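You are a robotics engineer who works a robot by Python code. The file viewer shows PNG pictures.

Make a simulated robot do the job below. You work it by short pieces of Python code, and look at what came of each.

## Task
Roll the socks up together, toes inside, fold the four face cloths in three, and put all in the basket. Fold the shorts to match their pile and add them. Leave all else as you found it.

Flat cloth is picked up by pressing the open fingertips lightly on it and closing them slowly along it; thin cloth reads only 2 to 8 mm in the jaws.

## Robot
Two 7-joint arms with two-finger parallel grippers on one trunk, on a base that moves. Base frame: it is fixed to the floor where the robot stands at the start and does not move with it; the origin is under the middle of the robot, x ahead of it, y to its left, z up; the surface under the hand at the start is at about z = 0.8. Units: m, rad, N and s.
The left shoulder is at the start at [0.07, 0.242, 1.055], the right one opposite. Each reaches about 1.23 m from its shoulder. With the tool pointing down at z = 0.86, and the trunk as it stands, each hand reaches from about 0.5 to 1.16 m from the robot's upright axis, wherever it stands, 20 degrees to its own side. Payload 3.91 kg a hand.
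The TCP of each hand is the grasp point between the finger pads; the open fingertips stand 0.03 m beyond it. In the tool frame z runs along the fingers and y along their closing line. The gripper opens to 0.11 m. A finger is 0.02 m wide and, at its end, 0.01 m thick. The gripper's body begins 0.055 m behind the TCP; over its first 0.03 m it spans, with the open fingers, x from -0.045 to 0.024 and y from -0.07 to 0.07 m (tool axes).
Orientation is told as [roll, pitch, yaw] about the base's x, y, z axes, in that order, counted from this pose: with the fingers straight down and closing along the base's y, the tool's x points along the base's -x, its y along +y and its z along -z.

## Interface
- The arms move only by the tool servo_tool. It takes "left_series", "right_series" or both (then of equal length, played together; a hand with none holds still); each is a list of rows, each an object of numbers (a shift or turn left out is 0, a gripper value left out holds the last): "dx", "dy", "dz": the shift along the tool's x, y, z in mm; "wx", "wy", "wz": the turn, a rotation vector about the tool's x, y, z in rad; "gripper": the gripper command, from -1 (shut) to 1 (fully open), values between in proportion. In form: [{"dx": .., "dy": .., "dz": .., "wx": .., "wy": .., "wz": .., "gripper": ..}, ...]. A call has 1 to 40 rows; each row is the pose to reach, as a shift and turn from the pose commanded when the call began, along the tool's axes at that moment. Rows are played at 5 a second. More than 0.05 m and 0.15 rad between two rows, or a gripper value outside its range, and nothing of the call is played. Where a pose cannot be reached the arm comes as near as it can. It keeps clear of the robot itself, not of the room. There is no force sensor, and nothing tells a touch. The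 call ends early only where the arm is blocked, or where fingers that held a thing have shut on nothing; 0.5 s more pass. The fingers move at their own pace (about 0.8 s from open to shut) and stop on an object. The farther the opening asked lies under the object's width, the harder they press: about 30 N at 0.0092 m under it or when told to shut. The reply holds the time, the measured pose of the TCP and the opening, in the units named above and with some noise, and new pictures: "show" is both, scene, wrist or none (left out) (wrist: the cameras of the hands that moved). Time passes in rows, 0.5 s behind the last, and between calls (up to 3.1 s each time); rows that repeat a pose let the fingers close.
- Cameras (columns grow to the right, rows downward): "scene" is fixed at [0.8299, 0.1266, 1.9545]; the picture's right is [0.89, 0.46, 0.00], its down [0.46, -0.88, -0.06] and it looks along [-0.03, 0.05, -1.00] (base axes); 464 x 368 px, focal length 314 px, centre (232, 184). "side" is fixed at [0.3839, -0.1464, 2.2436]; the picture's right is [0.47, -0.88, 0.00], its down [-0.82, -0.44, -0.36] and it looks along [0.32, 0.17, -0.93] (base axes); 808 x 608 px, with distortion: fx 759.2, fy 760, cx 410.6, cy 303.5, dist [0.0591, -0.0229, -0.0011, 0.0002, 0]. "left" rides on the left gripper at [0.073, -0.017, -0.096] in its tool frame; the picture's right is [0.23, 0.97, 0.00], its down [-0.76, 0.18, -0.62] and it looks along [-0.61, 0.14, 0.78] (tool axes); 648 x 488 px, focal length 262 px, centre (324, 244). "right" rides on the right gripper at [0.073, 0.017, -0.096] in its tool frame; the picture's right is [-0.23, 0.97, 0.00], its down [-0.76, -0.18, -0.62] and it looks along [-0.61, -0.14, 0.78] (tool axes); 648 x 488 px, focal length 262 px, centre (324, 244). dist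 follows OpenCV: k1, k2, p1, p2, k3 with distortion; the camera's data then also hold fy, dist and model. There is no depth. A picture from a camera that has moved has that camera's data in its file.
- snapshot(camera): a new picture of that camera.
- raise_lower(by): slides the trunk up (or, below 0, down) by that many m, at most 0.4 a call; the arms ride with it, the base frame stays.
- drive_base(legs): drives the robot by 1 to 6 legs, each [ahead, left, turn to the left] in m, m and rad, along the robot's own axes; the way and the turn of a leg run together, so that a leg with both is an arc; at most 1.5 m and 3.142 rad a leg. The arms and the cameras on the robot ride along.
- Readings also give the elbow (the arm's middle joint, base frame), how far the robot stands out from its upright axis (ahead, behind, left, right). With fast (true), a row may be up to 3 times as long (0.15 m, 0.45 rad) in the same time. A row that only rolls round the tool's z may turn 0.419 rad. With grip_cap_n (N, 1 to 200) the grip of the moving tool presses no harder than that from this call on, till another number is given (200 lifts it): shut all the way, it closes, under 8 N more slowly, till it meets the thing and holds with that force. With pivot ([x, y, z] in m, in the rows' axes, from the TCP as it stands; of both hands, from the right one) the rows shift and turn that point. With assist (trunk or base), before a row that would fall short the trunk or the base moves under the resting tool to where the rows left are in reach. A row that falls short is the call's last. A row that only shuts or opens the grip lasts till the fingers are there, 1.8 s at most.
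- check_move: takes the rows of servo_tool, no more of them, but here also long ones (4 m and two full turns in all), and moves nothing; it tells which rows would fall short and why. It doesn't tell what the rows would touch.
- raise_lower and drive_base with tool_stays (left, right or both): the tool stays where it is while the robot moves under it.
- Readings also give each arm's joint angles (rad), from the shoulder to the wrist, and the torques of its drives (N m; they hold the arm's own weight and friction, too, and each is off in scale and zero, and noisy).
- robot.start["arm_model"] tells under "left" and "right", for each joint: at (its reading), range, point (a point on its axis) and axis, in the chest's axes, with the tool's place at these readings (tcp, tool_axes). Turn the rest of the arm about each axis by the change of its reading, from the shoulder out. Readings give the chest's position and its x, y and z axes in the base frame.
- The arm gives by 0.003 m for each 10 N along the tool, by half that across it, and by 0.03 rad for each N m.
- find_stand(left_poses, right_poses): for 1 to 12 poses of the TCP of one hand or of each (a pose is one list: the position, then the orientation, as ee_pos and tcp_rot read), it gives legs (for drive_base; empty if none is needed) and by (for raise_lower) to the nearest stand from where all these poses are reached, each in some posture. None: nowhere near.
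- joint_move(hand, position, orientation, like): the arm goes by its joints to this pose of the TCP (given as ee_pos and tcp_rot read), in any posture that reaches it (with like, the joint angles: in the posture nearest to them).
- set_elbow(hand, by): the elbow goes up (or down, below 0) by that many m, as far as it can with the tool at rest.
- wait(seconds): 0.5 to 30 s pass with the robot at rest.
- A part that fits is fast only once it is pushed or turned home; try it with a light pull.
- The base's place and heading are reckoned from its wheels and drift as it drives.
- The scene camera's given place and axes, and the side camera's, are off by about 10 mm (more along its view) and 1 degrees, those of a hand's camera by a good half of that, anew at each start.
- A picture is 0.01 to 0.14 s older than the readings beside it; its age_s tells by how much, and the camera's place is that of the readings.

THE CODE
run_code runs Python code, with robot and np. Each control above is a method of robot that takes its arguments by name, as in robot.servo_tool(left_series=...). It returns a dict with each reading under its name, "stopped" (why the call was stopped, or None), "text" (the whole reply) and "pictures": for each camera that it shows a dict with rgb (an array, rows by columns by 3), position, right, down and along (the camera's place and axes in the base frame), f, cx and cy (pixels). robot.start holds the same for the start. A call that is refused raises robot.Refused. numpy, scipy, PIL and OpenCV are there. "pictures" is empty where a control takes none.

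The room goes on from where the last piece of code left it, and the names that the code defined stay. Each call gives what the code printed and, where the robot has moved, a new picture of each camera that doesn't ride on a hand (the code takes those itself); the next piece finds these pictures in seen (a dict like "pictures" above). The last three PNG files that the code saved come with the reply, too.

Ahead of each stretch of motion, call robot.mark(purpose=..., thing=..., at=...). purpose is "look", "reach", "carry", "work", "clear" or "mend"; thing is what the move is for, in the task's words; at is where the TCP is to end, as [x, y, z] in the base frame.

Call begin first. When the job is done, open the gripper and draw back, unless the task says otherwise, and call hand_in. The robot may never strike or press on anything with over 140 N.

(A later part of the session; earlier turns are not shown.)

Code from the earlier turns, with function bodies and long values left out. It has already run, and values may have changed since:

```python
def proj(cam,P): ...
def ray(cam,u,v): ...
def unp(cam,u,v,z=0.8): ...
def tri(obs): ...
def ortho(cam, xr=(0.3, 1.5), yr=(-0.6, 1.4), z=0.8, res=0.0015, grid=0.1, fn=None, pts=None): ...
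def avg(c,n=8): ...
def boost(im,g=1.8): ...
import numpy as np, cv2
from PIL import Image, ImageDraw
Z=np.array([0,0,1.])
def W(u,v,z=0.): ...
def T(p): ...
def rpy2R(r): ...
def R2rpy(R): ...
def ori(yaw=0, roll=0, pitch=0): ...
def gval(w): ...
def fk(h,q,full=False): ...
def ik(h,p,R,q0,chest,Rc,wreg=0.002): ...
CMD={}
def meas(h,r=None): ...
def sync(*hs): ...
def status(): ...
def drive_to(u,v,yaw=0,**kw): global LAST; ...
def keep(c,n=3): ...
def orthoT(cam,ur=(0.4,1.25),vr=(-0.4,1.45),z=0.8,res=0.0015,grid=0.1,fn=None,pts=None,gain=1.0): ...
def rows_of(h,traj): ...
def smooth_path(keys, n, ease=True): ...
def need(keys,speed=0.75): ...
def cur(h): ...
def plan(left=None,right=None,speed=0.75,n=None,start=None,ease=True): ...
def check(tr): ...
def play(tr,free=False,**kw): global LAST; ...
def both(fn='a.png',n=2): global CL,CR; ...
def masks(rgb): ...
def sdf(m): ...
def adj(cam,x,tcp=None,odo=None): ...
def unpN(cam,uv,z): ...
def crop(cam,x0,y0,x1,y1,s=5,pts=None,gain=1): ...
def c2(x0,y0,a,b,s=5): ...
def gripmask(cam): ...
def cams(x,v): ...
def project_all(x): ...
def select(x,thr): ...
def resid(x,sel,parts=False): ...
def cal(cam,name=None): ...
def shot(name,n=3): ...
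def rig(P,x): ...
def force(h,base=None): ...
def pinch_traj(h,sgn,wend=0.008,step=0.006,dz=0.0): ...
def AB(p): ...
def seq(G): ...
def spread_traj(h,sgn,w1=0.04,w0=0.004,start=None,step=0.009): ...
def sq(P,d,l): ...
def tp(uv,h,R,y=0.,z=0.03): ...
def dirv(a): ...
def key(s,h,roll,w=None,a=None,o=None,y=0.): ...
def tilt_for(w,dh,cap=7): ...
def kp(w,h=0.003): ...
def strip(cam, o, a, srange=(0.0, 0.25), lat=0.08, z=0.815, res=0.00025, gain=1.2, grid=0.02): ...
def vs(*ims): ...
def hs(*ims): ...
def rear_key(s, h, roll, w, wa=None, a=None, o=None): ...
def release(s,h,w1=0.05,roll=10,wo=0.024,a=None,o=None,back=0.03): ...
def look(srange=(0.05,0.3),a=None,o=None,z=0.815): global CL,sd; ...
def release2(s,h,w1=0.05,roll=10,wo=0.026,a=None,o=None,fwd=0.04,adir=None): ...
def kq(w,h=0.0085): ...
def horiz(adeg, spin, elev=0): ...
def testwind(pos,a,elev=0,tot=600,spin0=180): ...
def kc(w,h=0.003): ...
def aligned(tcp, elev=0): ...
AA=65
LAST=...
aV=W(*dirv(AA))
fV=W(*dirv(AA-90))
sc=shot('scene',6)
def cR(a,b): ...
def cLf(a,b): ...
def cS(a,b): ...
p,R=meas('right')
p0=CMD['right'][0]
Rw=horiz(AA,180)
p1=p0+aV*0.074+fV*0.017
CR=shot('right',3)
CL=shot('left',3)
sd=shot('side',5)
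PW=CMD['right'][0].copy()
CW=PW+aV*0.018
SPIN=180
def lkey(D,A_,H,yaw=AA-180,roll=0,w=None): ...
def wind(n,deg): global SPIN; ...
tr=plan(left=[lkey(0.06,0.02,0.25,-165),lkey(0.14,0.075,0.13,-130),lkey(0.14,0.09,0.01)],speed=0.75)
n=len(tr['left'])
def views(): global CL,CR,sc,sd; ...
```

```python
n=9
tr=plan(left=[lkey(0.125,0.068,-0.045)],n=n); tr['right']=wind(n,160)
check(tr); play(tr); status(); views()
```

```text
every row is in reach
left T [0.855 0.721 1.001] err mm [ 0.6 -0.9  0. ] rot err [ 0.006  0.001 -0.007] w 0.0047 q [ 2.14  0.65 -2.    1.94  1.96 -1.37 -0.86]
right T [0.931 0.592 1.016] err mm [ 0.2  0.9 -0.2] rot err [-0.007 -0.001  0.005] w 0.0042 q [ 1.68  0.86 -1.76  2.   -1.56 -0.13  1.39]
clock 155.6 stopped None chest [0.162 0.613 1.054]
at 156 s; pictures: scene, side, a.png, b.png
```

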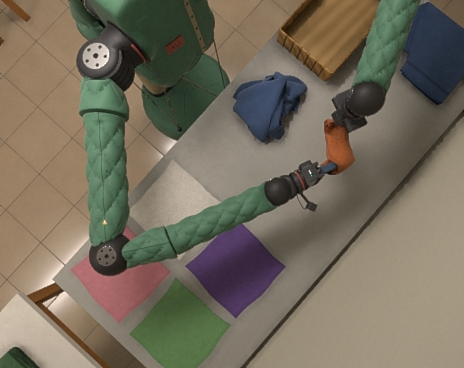

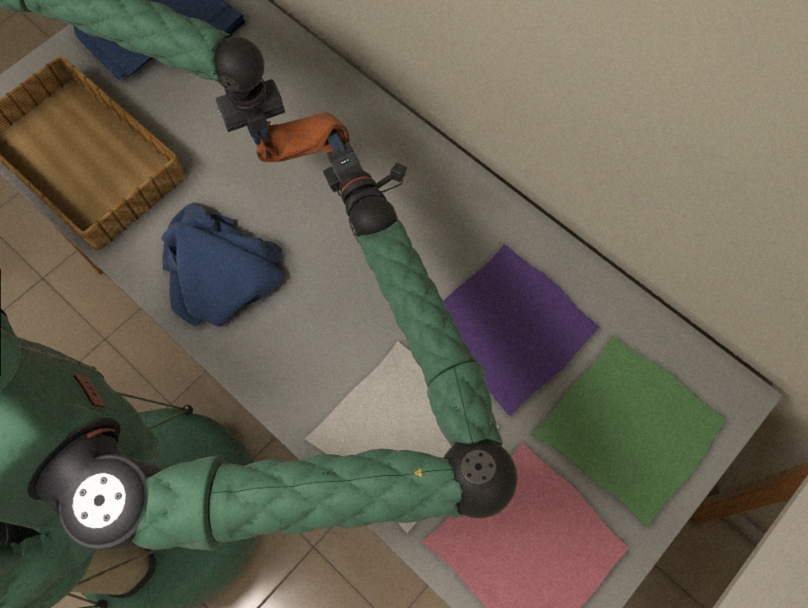

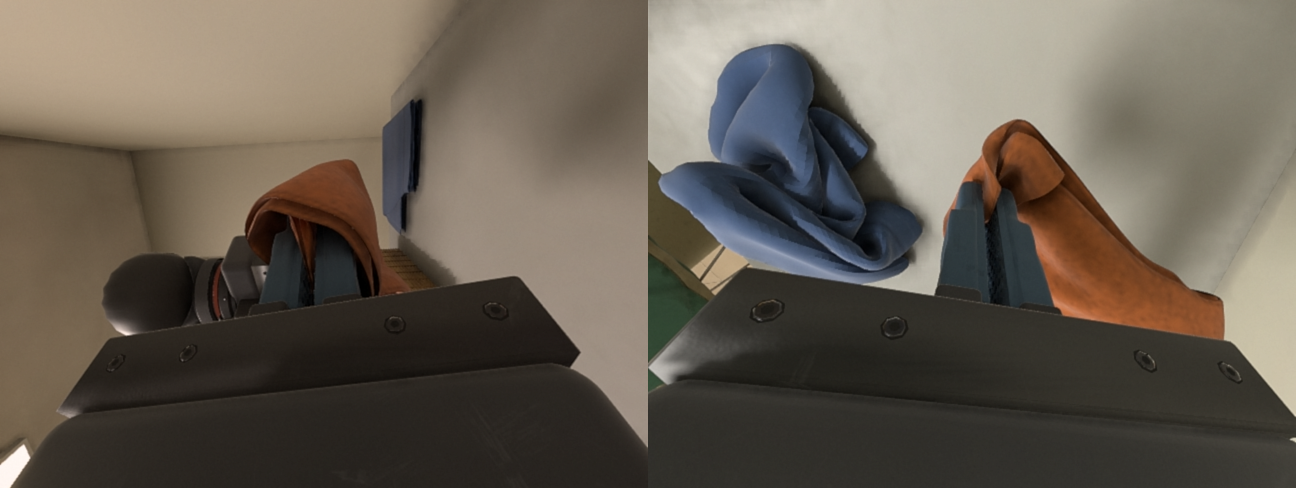

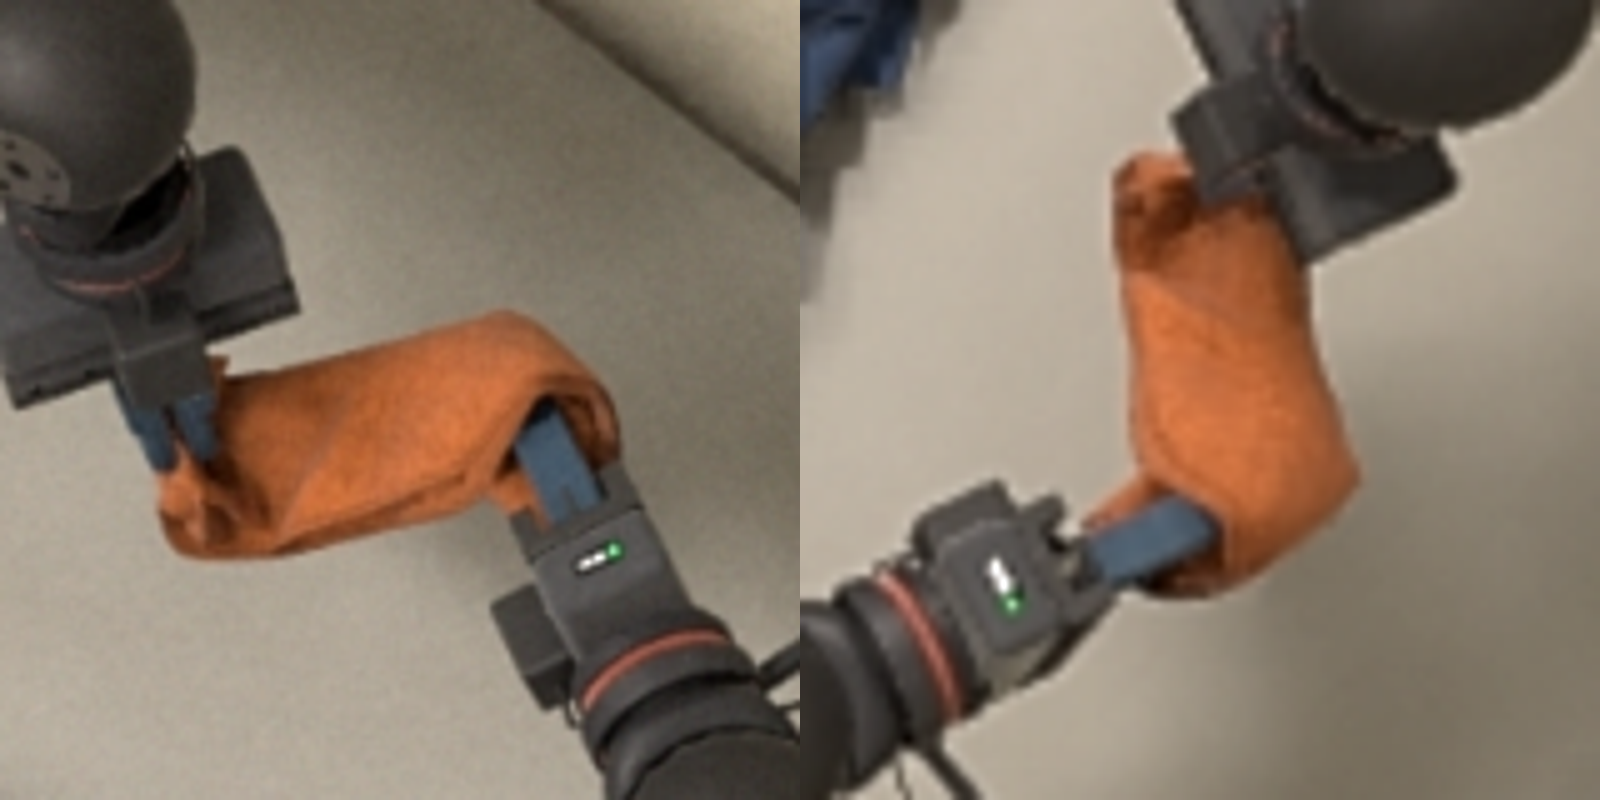

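```python
robot.mark(purpose='mend',thing='socks',at=PW.tolist())
n=8
tr=plan(left=[lkey(0.15,0.015,-0.04)],n=n); tr['right']=wind(n,-140)
check(tr); play(tr); status(); views()
```

```text
every row is in reach
left T [0.809 0.684 1.007] err mm [ 0.4 -0.5  0.6] rot err [ 0.008  0.002 -0.005] w 0.0047 q [ 2.17  0.61 -1.98  2.01  1.99 -1.35 -0.76]
right T [0.931 0.592 1.015] err mm [-0.   0.7 -0.8] rot err [-0.002 -0.     0.008] w 0.0041 q [ 1.62  0.86 -1.69  2.   -1.63 -0.09 -1.01]
clock 158.0 stopped None chest [0.162 0.613 1.054]
at 158 s; pictures: scene, side, a.png, b.png
```

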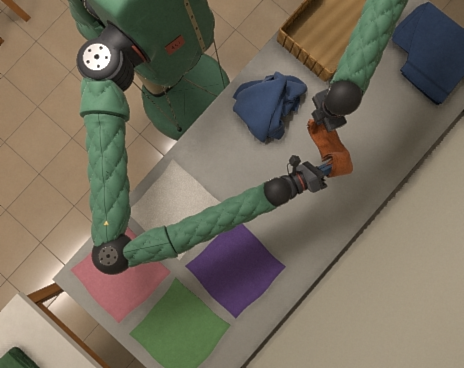

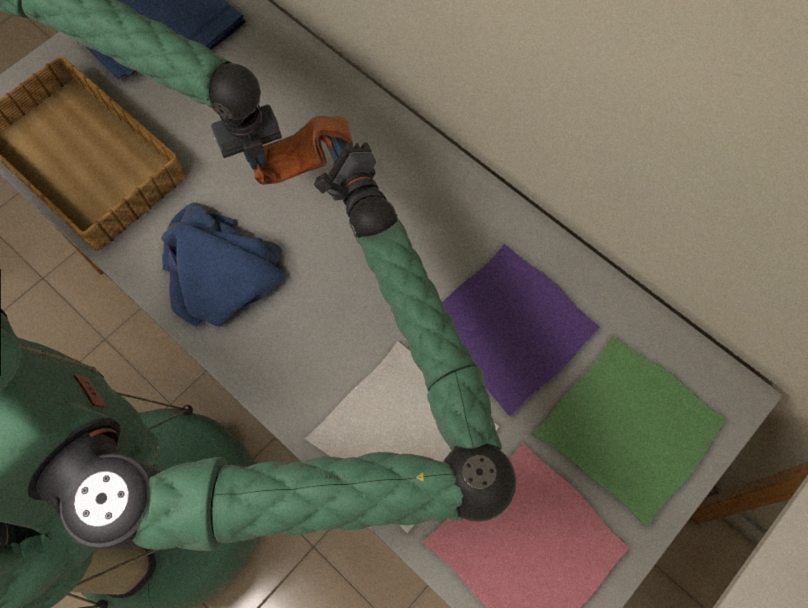

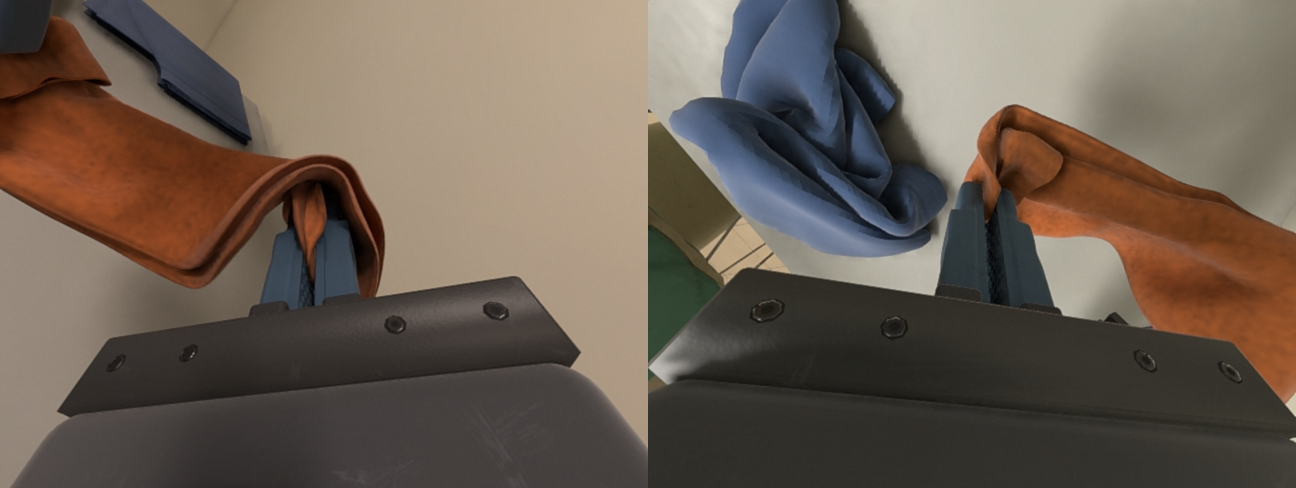

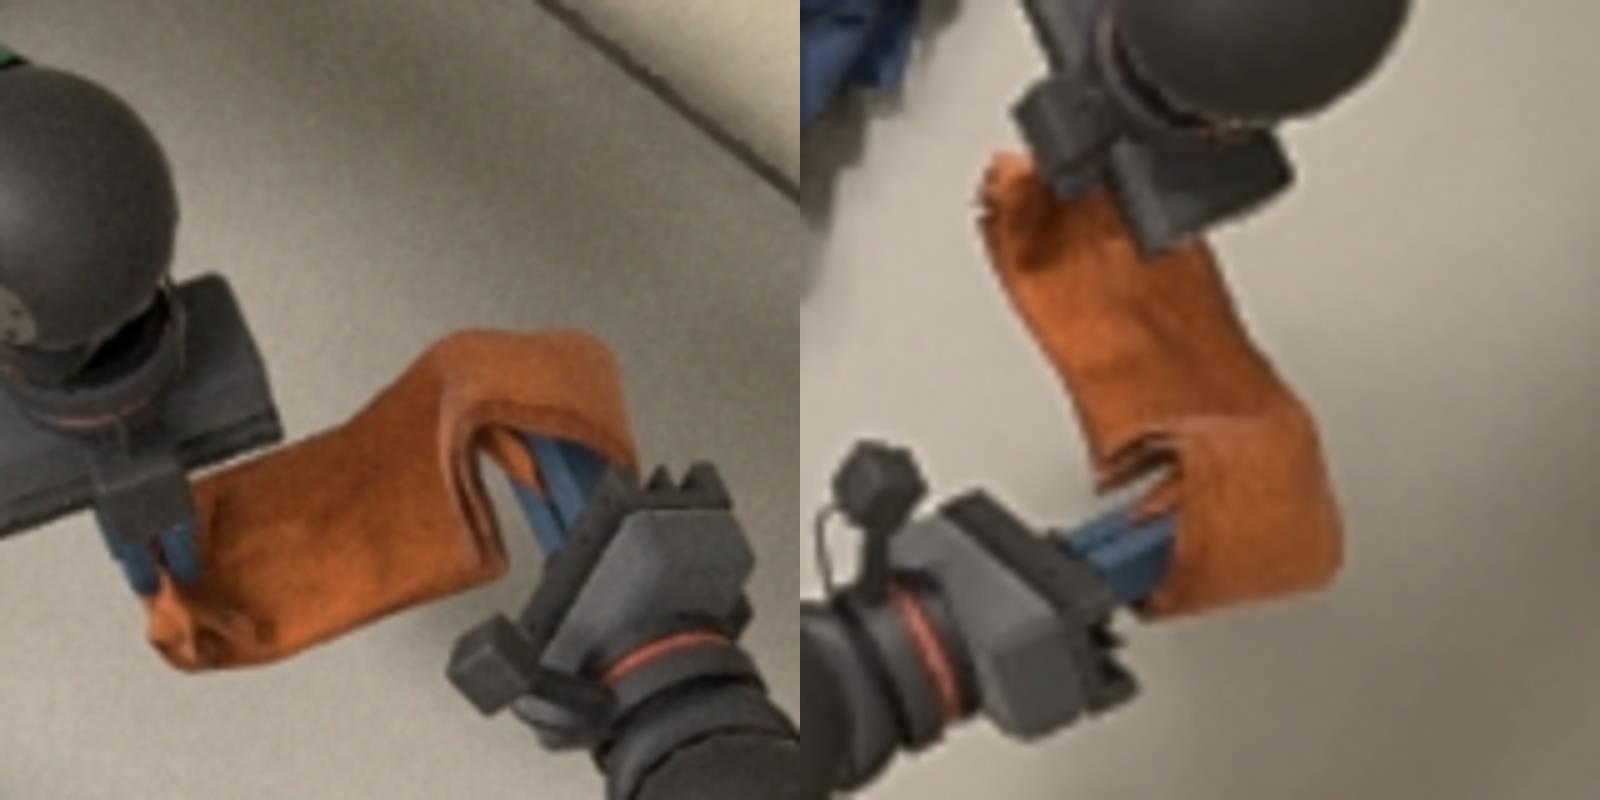

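```python
tr=plan(left=[lkey(0.14,-0.01,0.08),lkey(0.09,-0.03,0.215)],n=9); tr['right']=wind(9,-100)
check(tr); play(tr); status(); views()
```

```text
every row is in reach
left T [0.845 0.617 1.261] err mm [ 0.8 -1.3  0.3] rot err [ 0.007  0.004 -0.007] w 0.0047 q [ 2.33  0.44 -1.81  1.63  2.25 -1.65 -0.89]
right T [0.931 0.592 1.016] err mm [ 0.   1.  -0.3] rot err [-0.006  0.003 -0.005] w 0.0041 q [ 1.48  0.86 -1.52  2.01 -2.38  0.01 -2.05]
clock 160.6 stopped None chest [0.162 0.612 1.054]
at 161 s; pictures: scene, side, a.png, b.png
```

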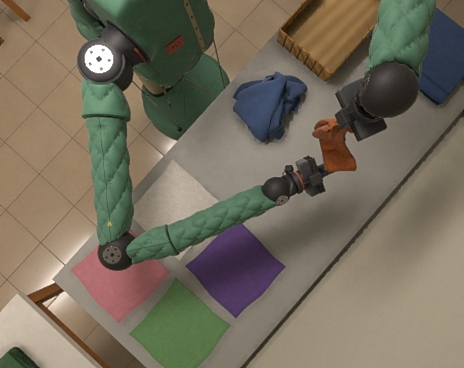

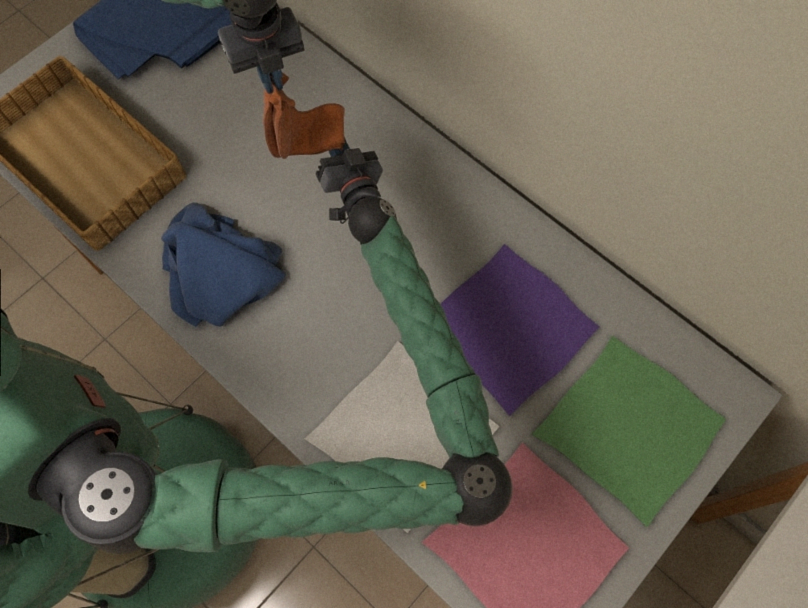

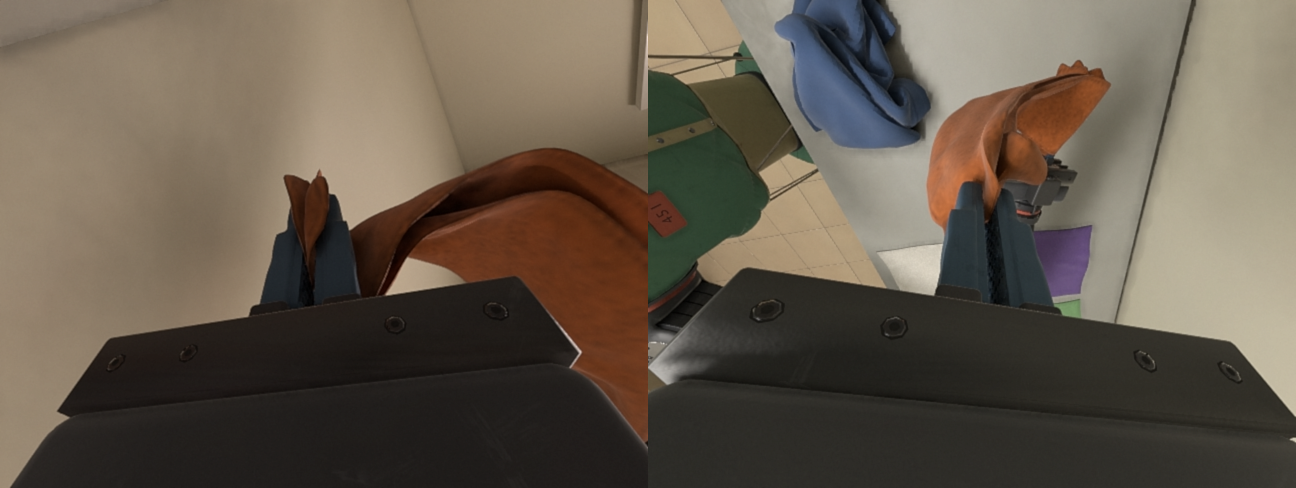

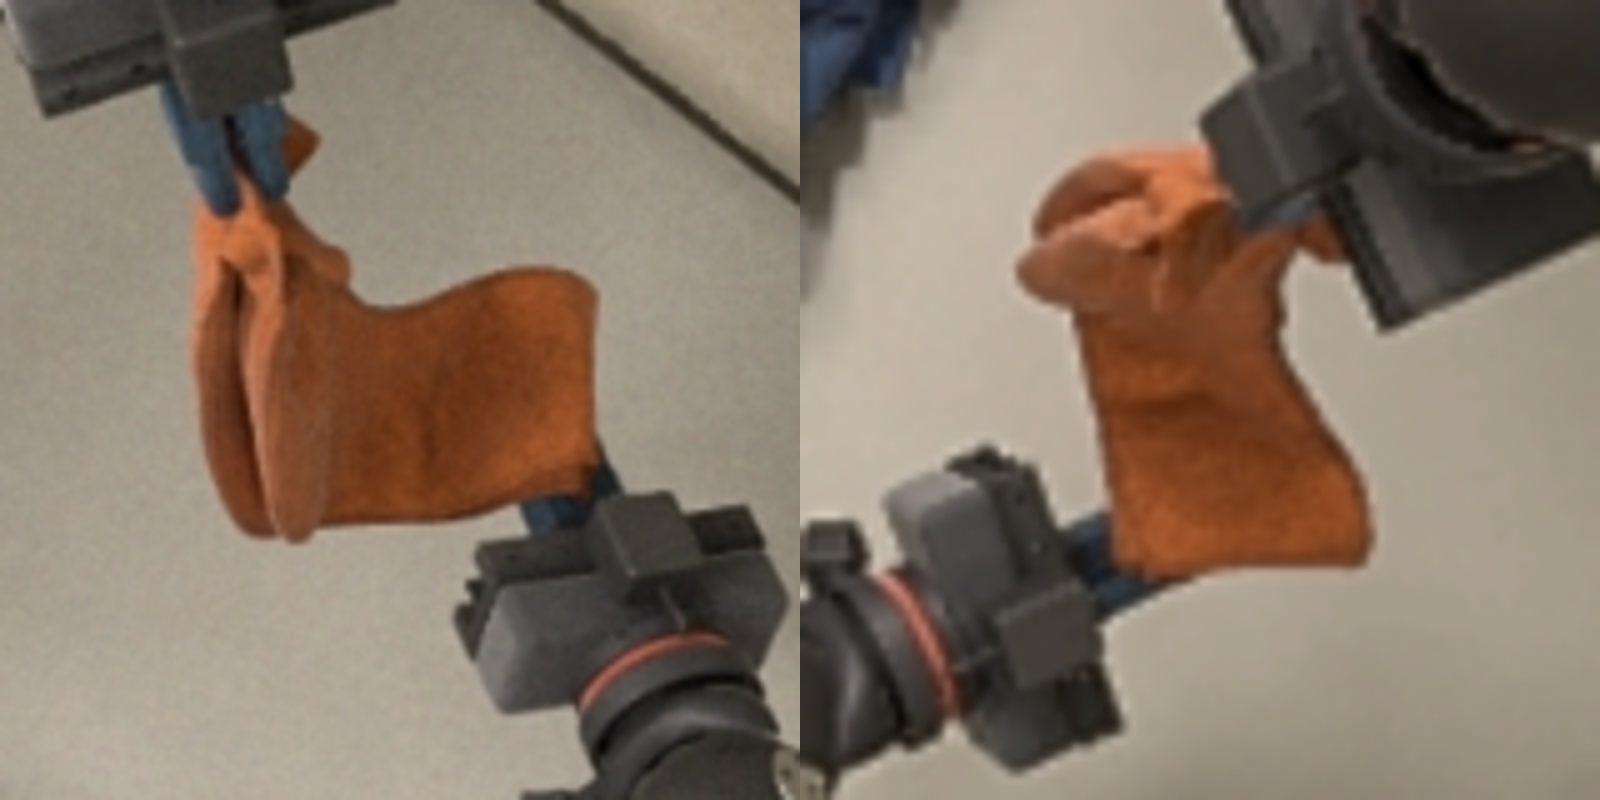

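```python
robot.mark(purpose='work',thing='socks',at=PW.tolist())
n=12
tr=plan(left=[lkey(0.145,-0.035,0.09,roll=15),lkey(0.135,-0.03,0.01,roll=30)],n=n); tr['right']=wind(n,160)
check(tr); play(tr); status(); views(); print(SPIN-180)
```

```text
every row is in reach
left T [0.791 0.643 1.052] err mm [ 0.8 -0.6  0.4] rot err [ 0.006  0.003 -0.002] w 0.0045 q [ 2.27  0.65 -1.96  2.22  1.56 -1.05 -0.42]
right T [0.931 0.592 1.015] err mm [ 0.1  0.5 -0.9] rot err [-0.004  0.     0.005] w 0.0041 q [ 1.65  0.86 -1.74  2.   -1.57 -0.12 -0.01]
clock 164.4 stopped None chest [0.161 0.613 1.054]
180
at 164 s; pictures: scene, side, a.png, b.png
```

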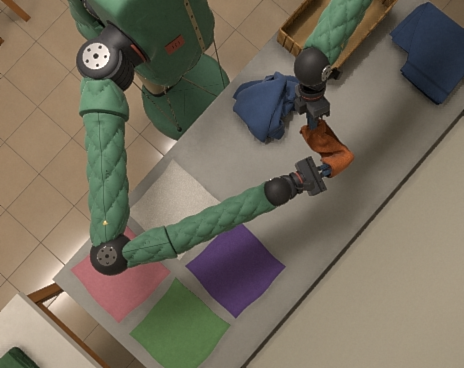

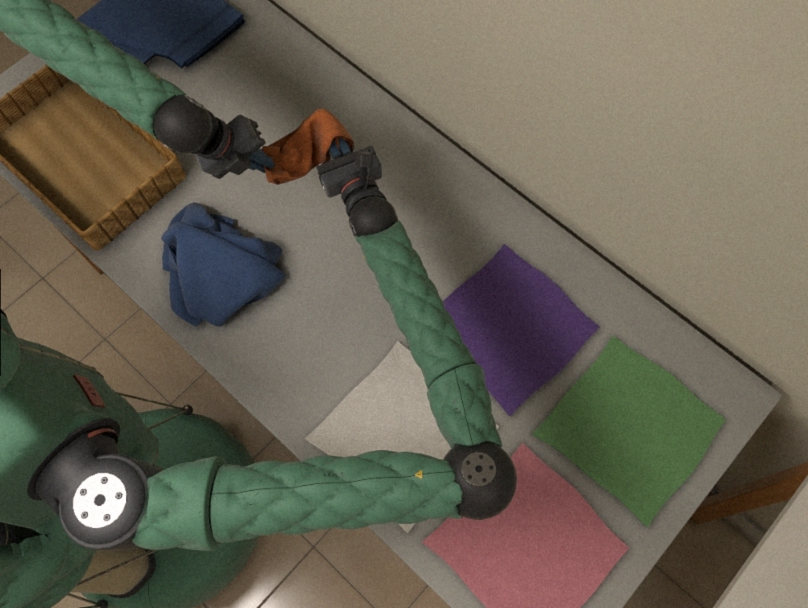

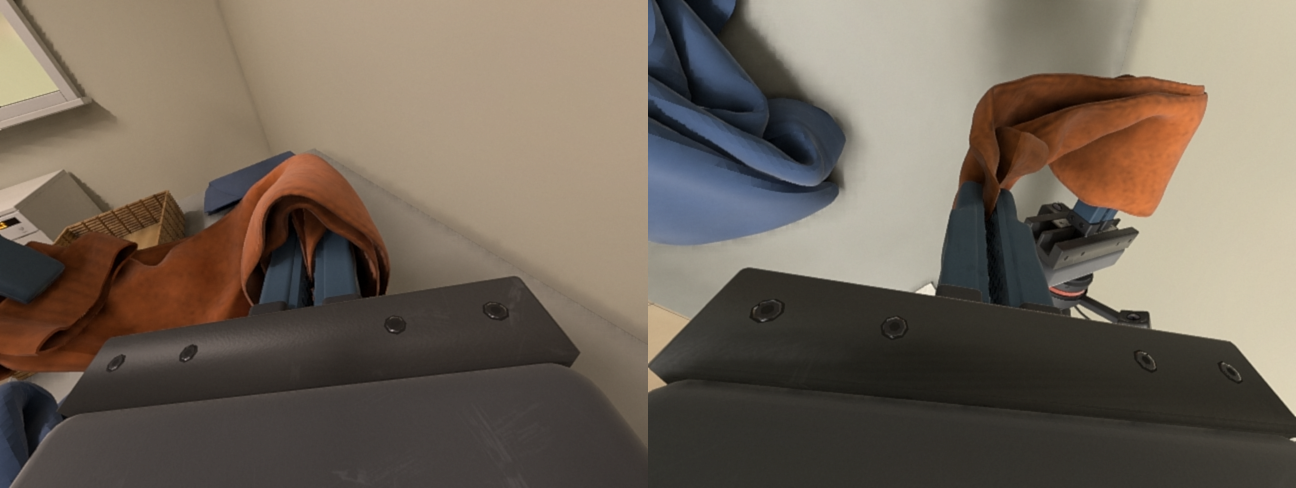

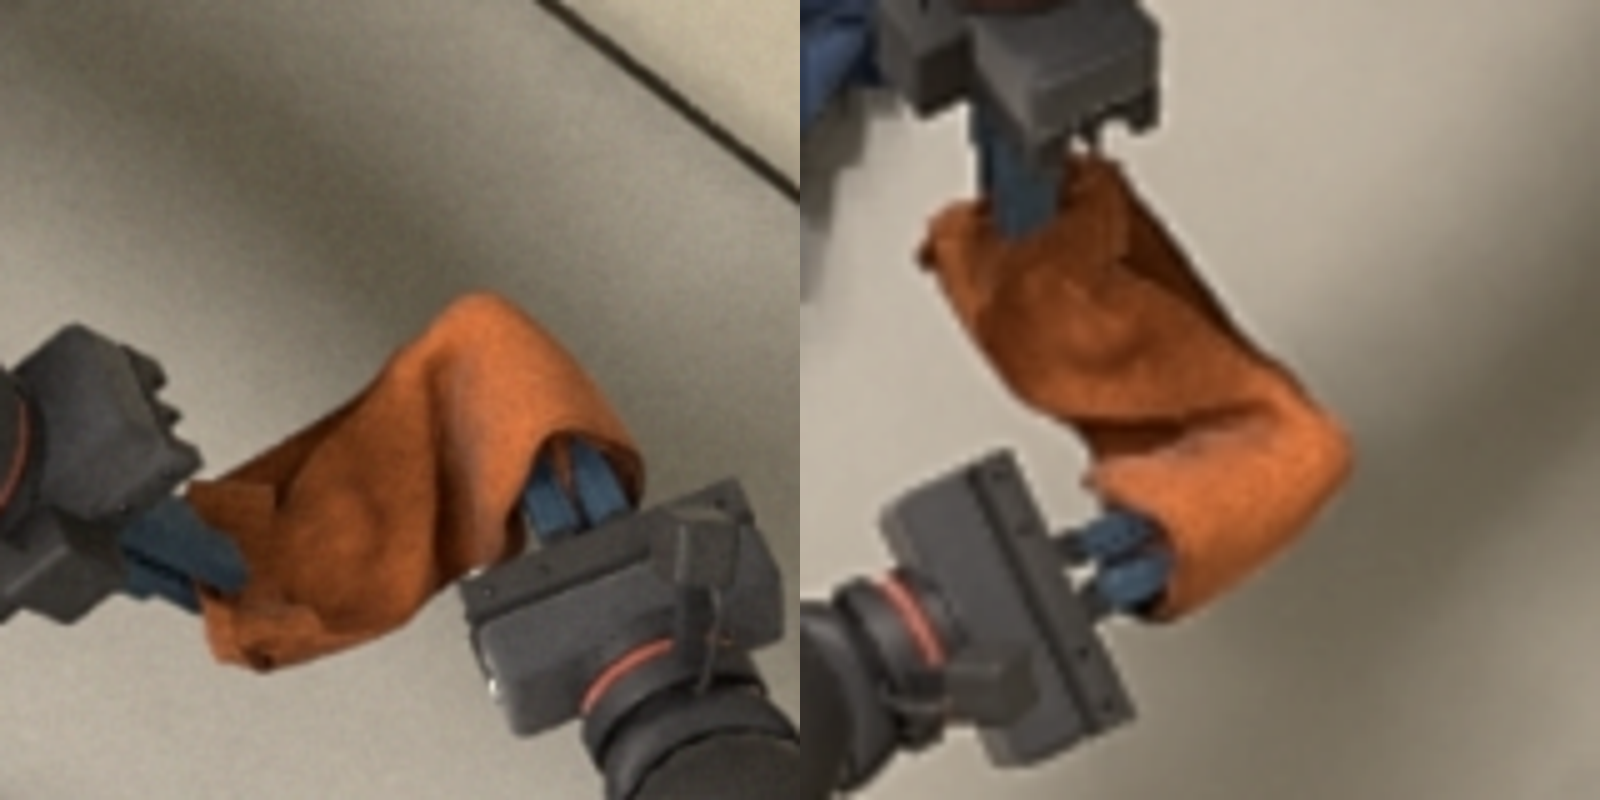

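```python
n=9
tr=plan(left=[lkey(0.092,-0.012,0.0,roll=35)],n=n); tr['right']=wind(n,150)
check(tr); play(tr); status(); views(); print(SPIN-180)
```

```text
every row is in reach
left T [0.835 0.642 1.041] err mm [ 0.3 -0.2  0.1] rot err [-0.    -0.    -0.002] w 0.0045 q [ 2.22  0.66 -1.98  2.18  1.42 -0.99 -0.4 ]
right T [0.931 0.591 1.015] err mm [ 0.4 -0.1 -1.3] rot err [-0.004  0.003  0.004] w 0.0041 q [ 1.69  0.86 -1.78  2.   -1.56 -0.14  2.62]
clock 166.5 stopped None chest [0.162 0.613 1.054]
330
at 167 s; pictures: scene, side, a.png, b.png
```

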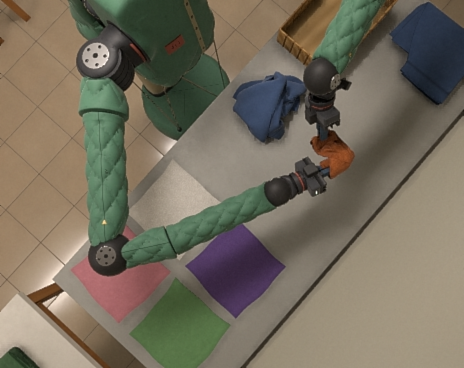

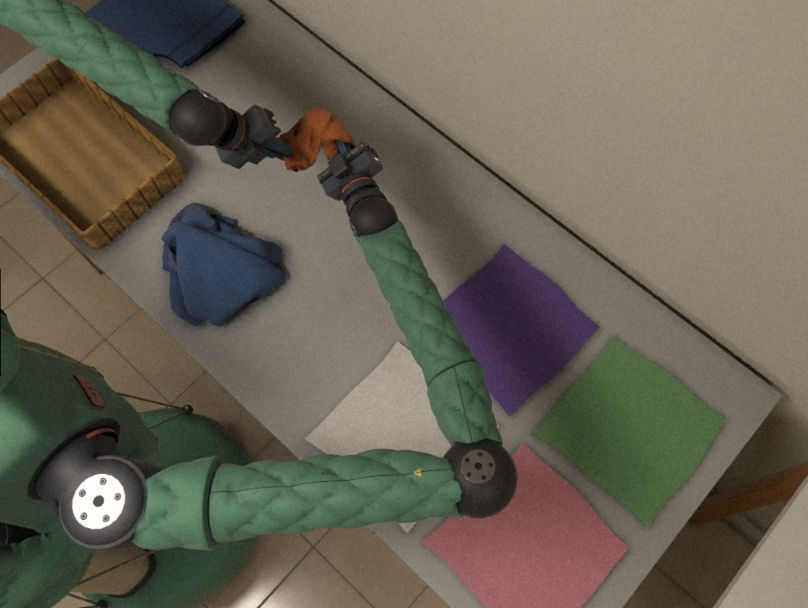

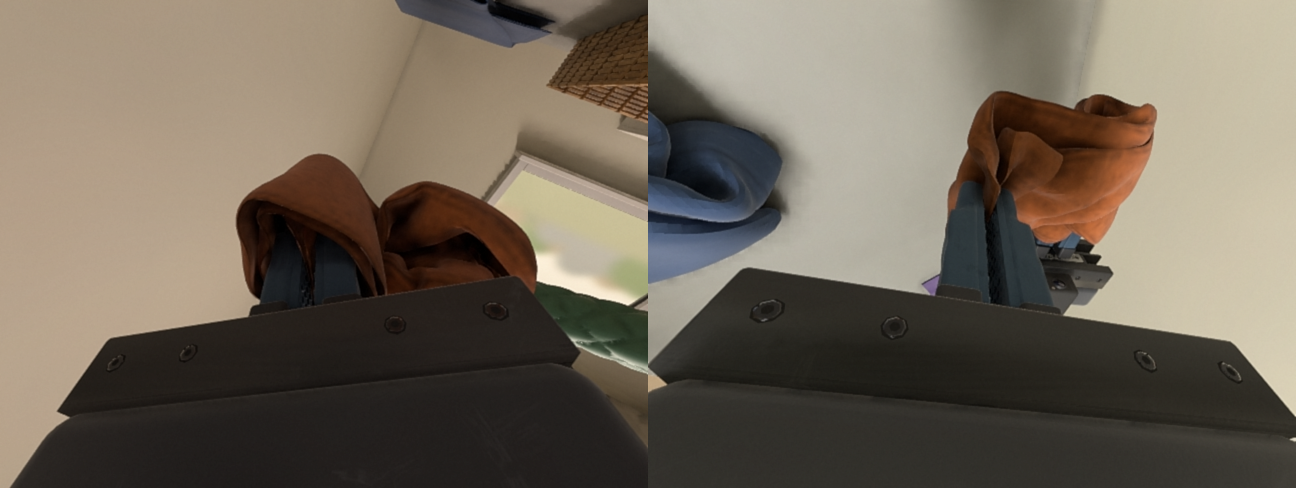

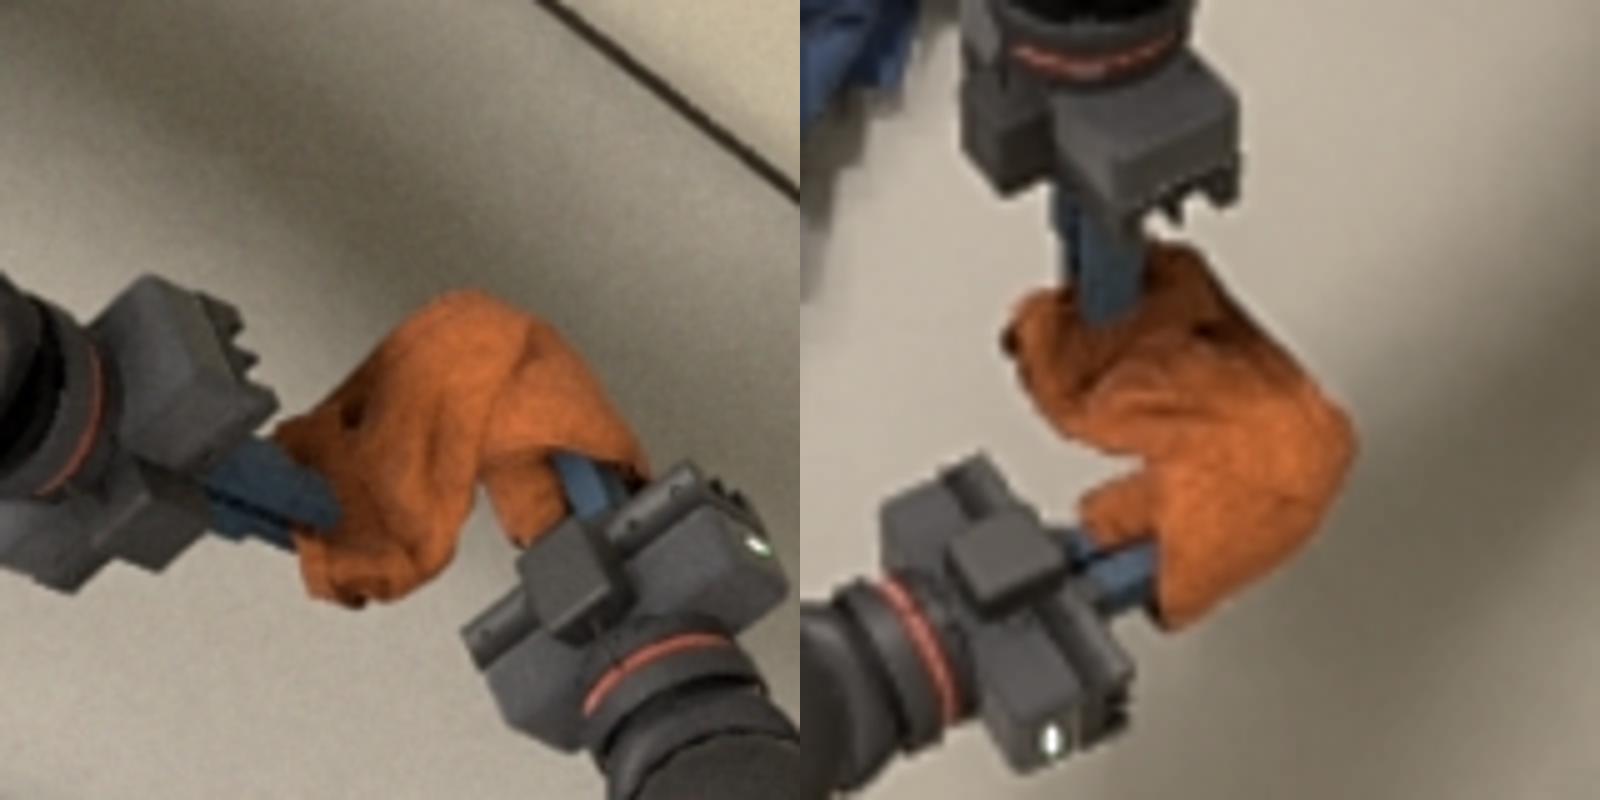

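```python
tr=plan(left=[lkey(0.108,-0.03,-0.02,roll=40)],n=3)
play(tr); status()
def views():
    global CR,CL,sd,sc
    CR=shot('right',3); CL=shot('left',3); sd=shot('side',6); sc=shot('scene',6)
    hs(crop(CR,200,120,560,340,2,gain=1.6),crop(CL,270,60,560,280,2,gain=1.4)).save('a.png')
    hs(crop(sd,260,90,380,200,7,gain=1.4),crop(sc,295,120,365,190,11,gain=1.3)).save('b.png')
views()
```

```text
left T [0.811 0.634 1.019] err mm [ 0.8 -0.5  0. ] rot err [ 0.003  0.009 -0.002] w 0.0045 q [ 2.21  0.65 -2.    2.26  1.24 -0.97 -0.24]
right T [0.931 0.592 1.016] err mm [ 0.   0.5 -0.5] rot err [-0.007 -0.001  0.004] w 0.0041 q [ 1.69  0.85 -1.78  2.   -1.56 -0.14  2.61]
clock 168.2 stopped None chest [0.161 0.613 1.054]
at 168 s; pictures: scene, side, a.png, b.png
```

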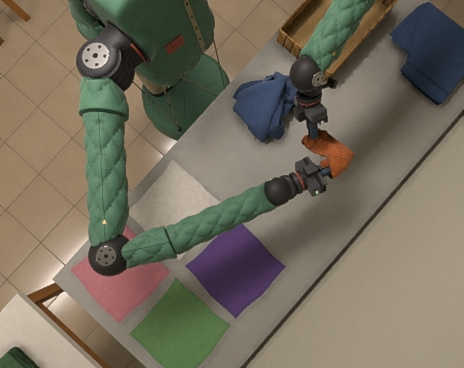

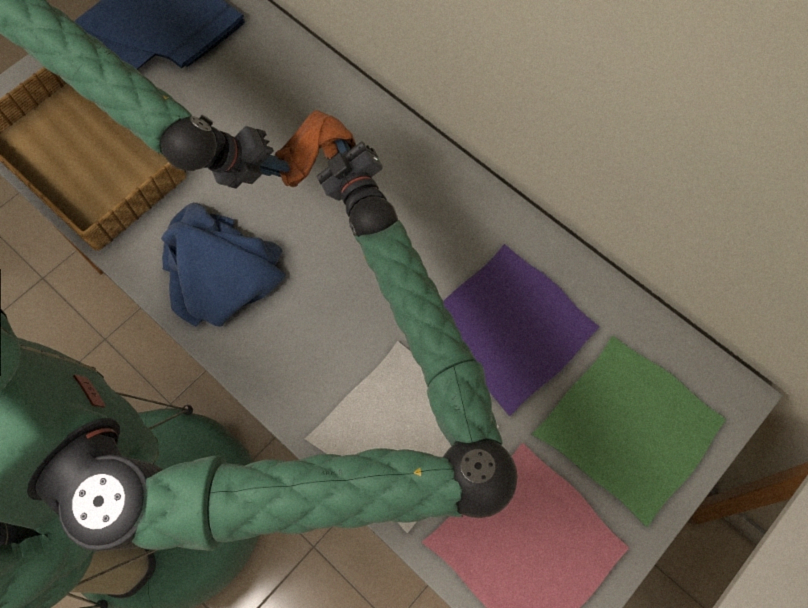

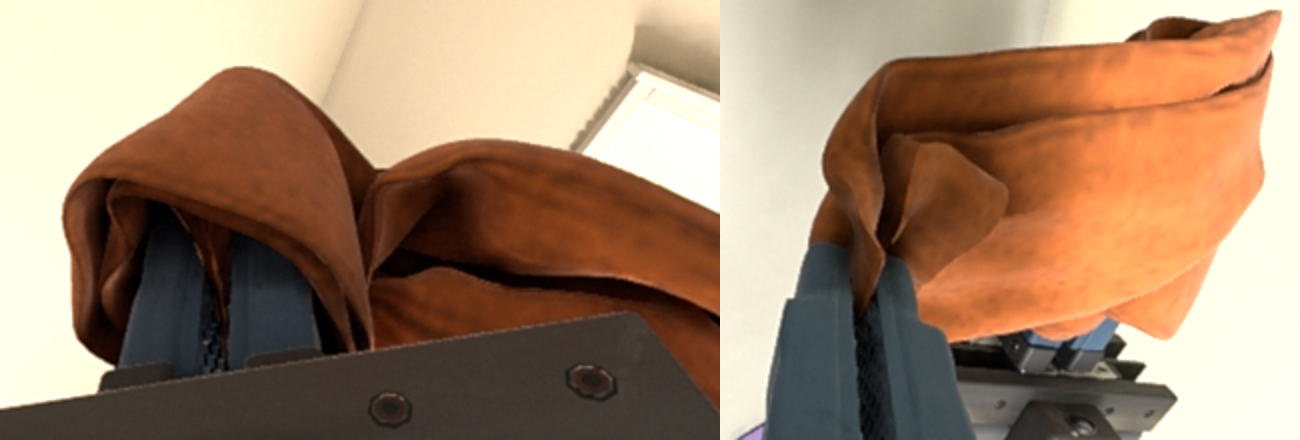

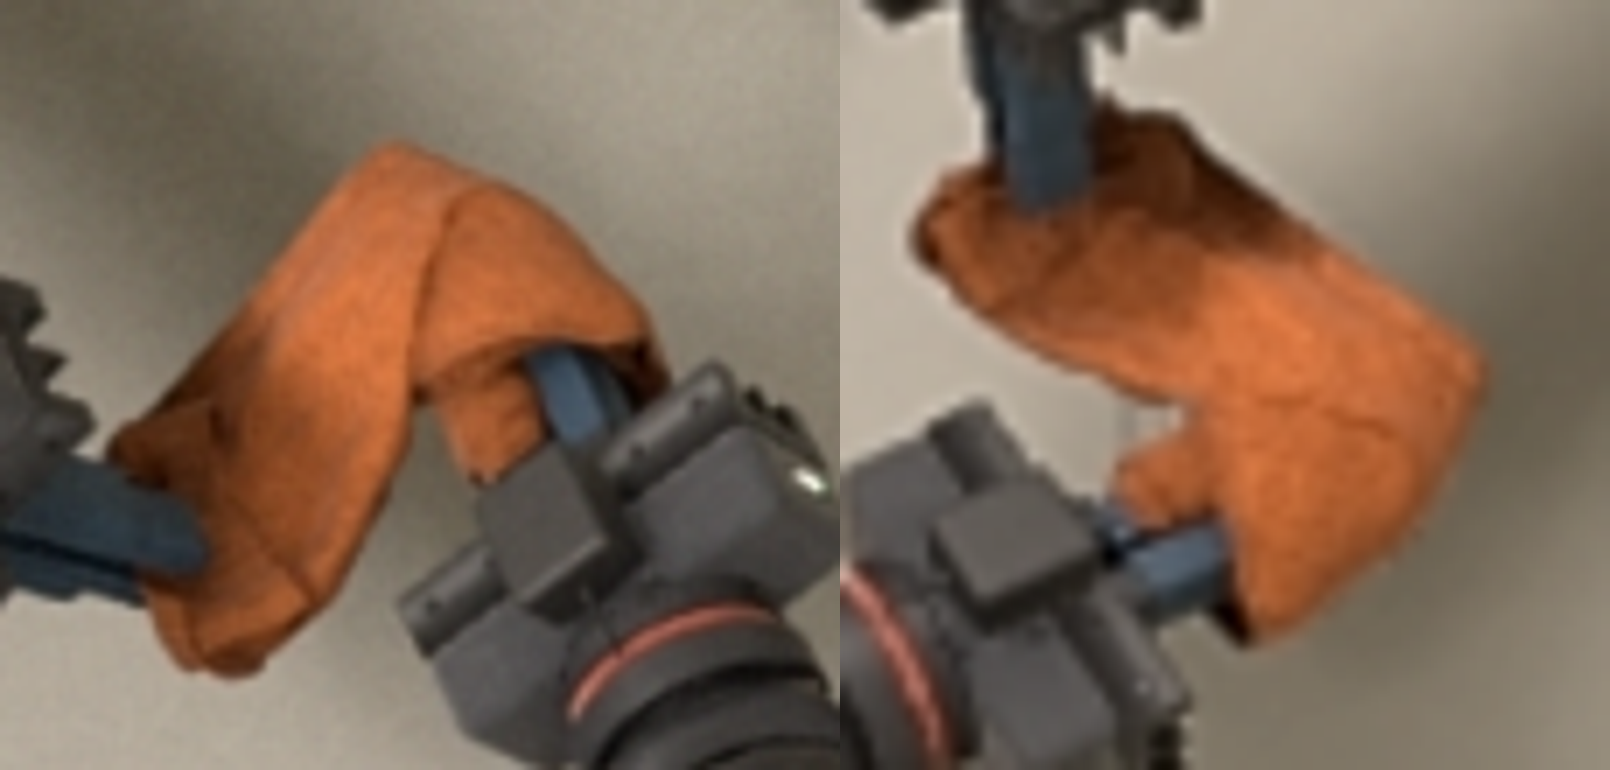

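```python
tips=PW+aV*0.03
def wtraj(az,el,deg,n,ramp=2):
    out=[]
    for i in range(n):
        f=min(1,(i+1)/ramp); R=horiz(AA+(az-AA)*f,SPIN+deg*(i+1)/n,el*f); out.append((tips-R[:,2]*0.03,R,None))
    return out
q=np.array(LAST['right_joint angles']); ch=np.array(LAST['chest position']);Rc=np.array(LAST['chest axes']).T
P,Rt,pts,ax=fk('right',q,True); z=T(Rc@ax[4]); print(np.degrees(np.arctan2(z[1],z[0])),np.degrees(np.arcsin(z[2])))
for az in (64,65,66):
  for el in (-5,-7,-9,-11):
    t=[(tips-horiz(az,SPIN,el)[:,2]*0.03,horiz(az,SPIN,el),None)]*2+wtraj(az,el,170,12,1)
    print(az,el,robot.check_move(right_series=rows_of('right',t))['text'][:150])
```

```text
65.28219851014909 -7.9426338038428455
64 -5 every row is in reach
64 -7 every row is in reach
64 -9 every row is in reach
64 -11 every row is in reach
65 -5 every row is in reach
65 -7 every row is in reach
65 -9 every row is in reach
65 -11 every row is in reach
66 -5 right hand would fall short: row 4, 5, 6 (row 4: joint 7 at its end (1 is at the shoulder); short by 0.001 m and 0.262 rad; another posture of the arm
66 -7 right hand would fall short: row 3 (row 3: joint 7 at its end (1 is at the shoulder); short by 0.0 m and 0.07 rad; another posture of the arm reaches 
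66 -9 every row is in reach
66 -11 right hand would fall short: row 3, 4 (row 3: joint 7 at its end (1 is at the shoulder); short by 0.001 m and 0.157 rad; another posture of the arm re
at 168 s; pictures: scene, side
```

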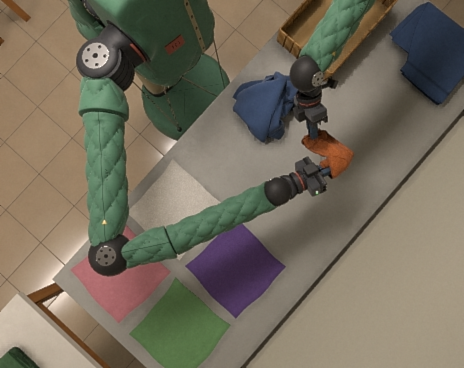

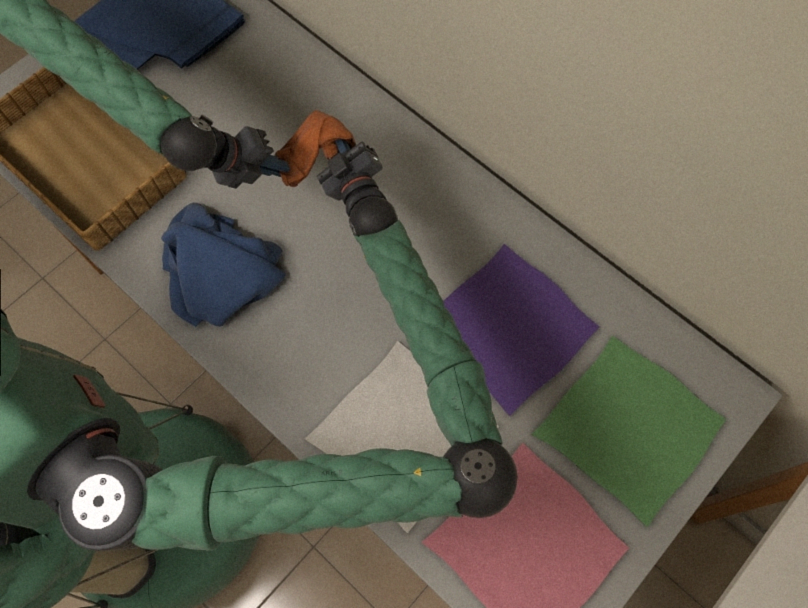

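```python
AZ,EL=64.3,-5
def wind2(n,deg):
    global SPIN
    t=[]
    for i in range(n):
        R=horiz(AZ,SPIN+deg*(i+1)/n,EL); t.append((tips-R[:,2]*0.03,R,None))
    SPIN+=deg; return t
tr=plan(left=[lkey(0.08,-0.03,-0.022,roll=45)],n=9); tr['right']=wind2(1,0)+wind2(8,110)
check(tr); play(tr); status(); views(); print(SPIN-180)
```

```text
every row is in reach
left T [0.836 0.623 1.015] err mm [ 1.2 -0.5 -0.1] rot err [ 0.005  0.006 -0.   ] w 0.0045 q [ 2.16  0.64 -2.    2.24  1.1  -0.96 -0.18]
right T [0.931 0.592 1.018] err mm [-0.1  0.9 -0.9] rot err [-0.001 -0.002 -0.003] w 0.0041 q [ 1.66  0.86 -1.71  2.01 -0.05 -0.03  3.03]
clock 170.5 stopped None chest [0.162 0.613 1.055]
440
at 172 s; pictures: scene, side, a.png, b.png
```

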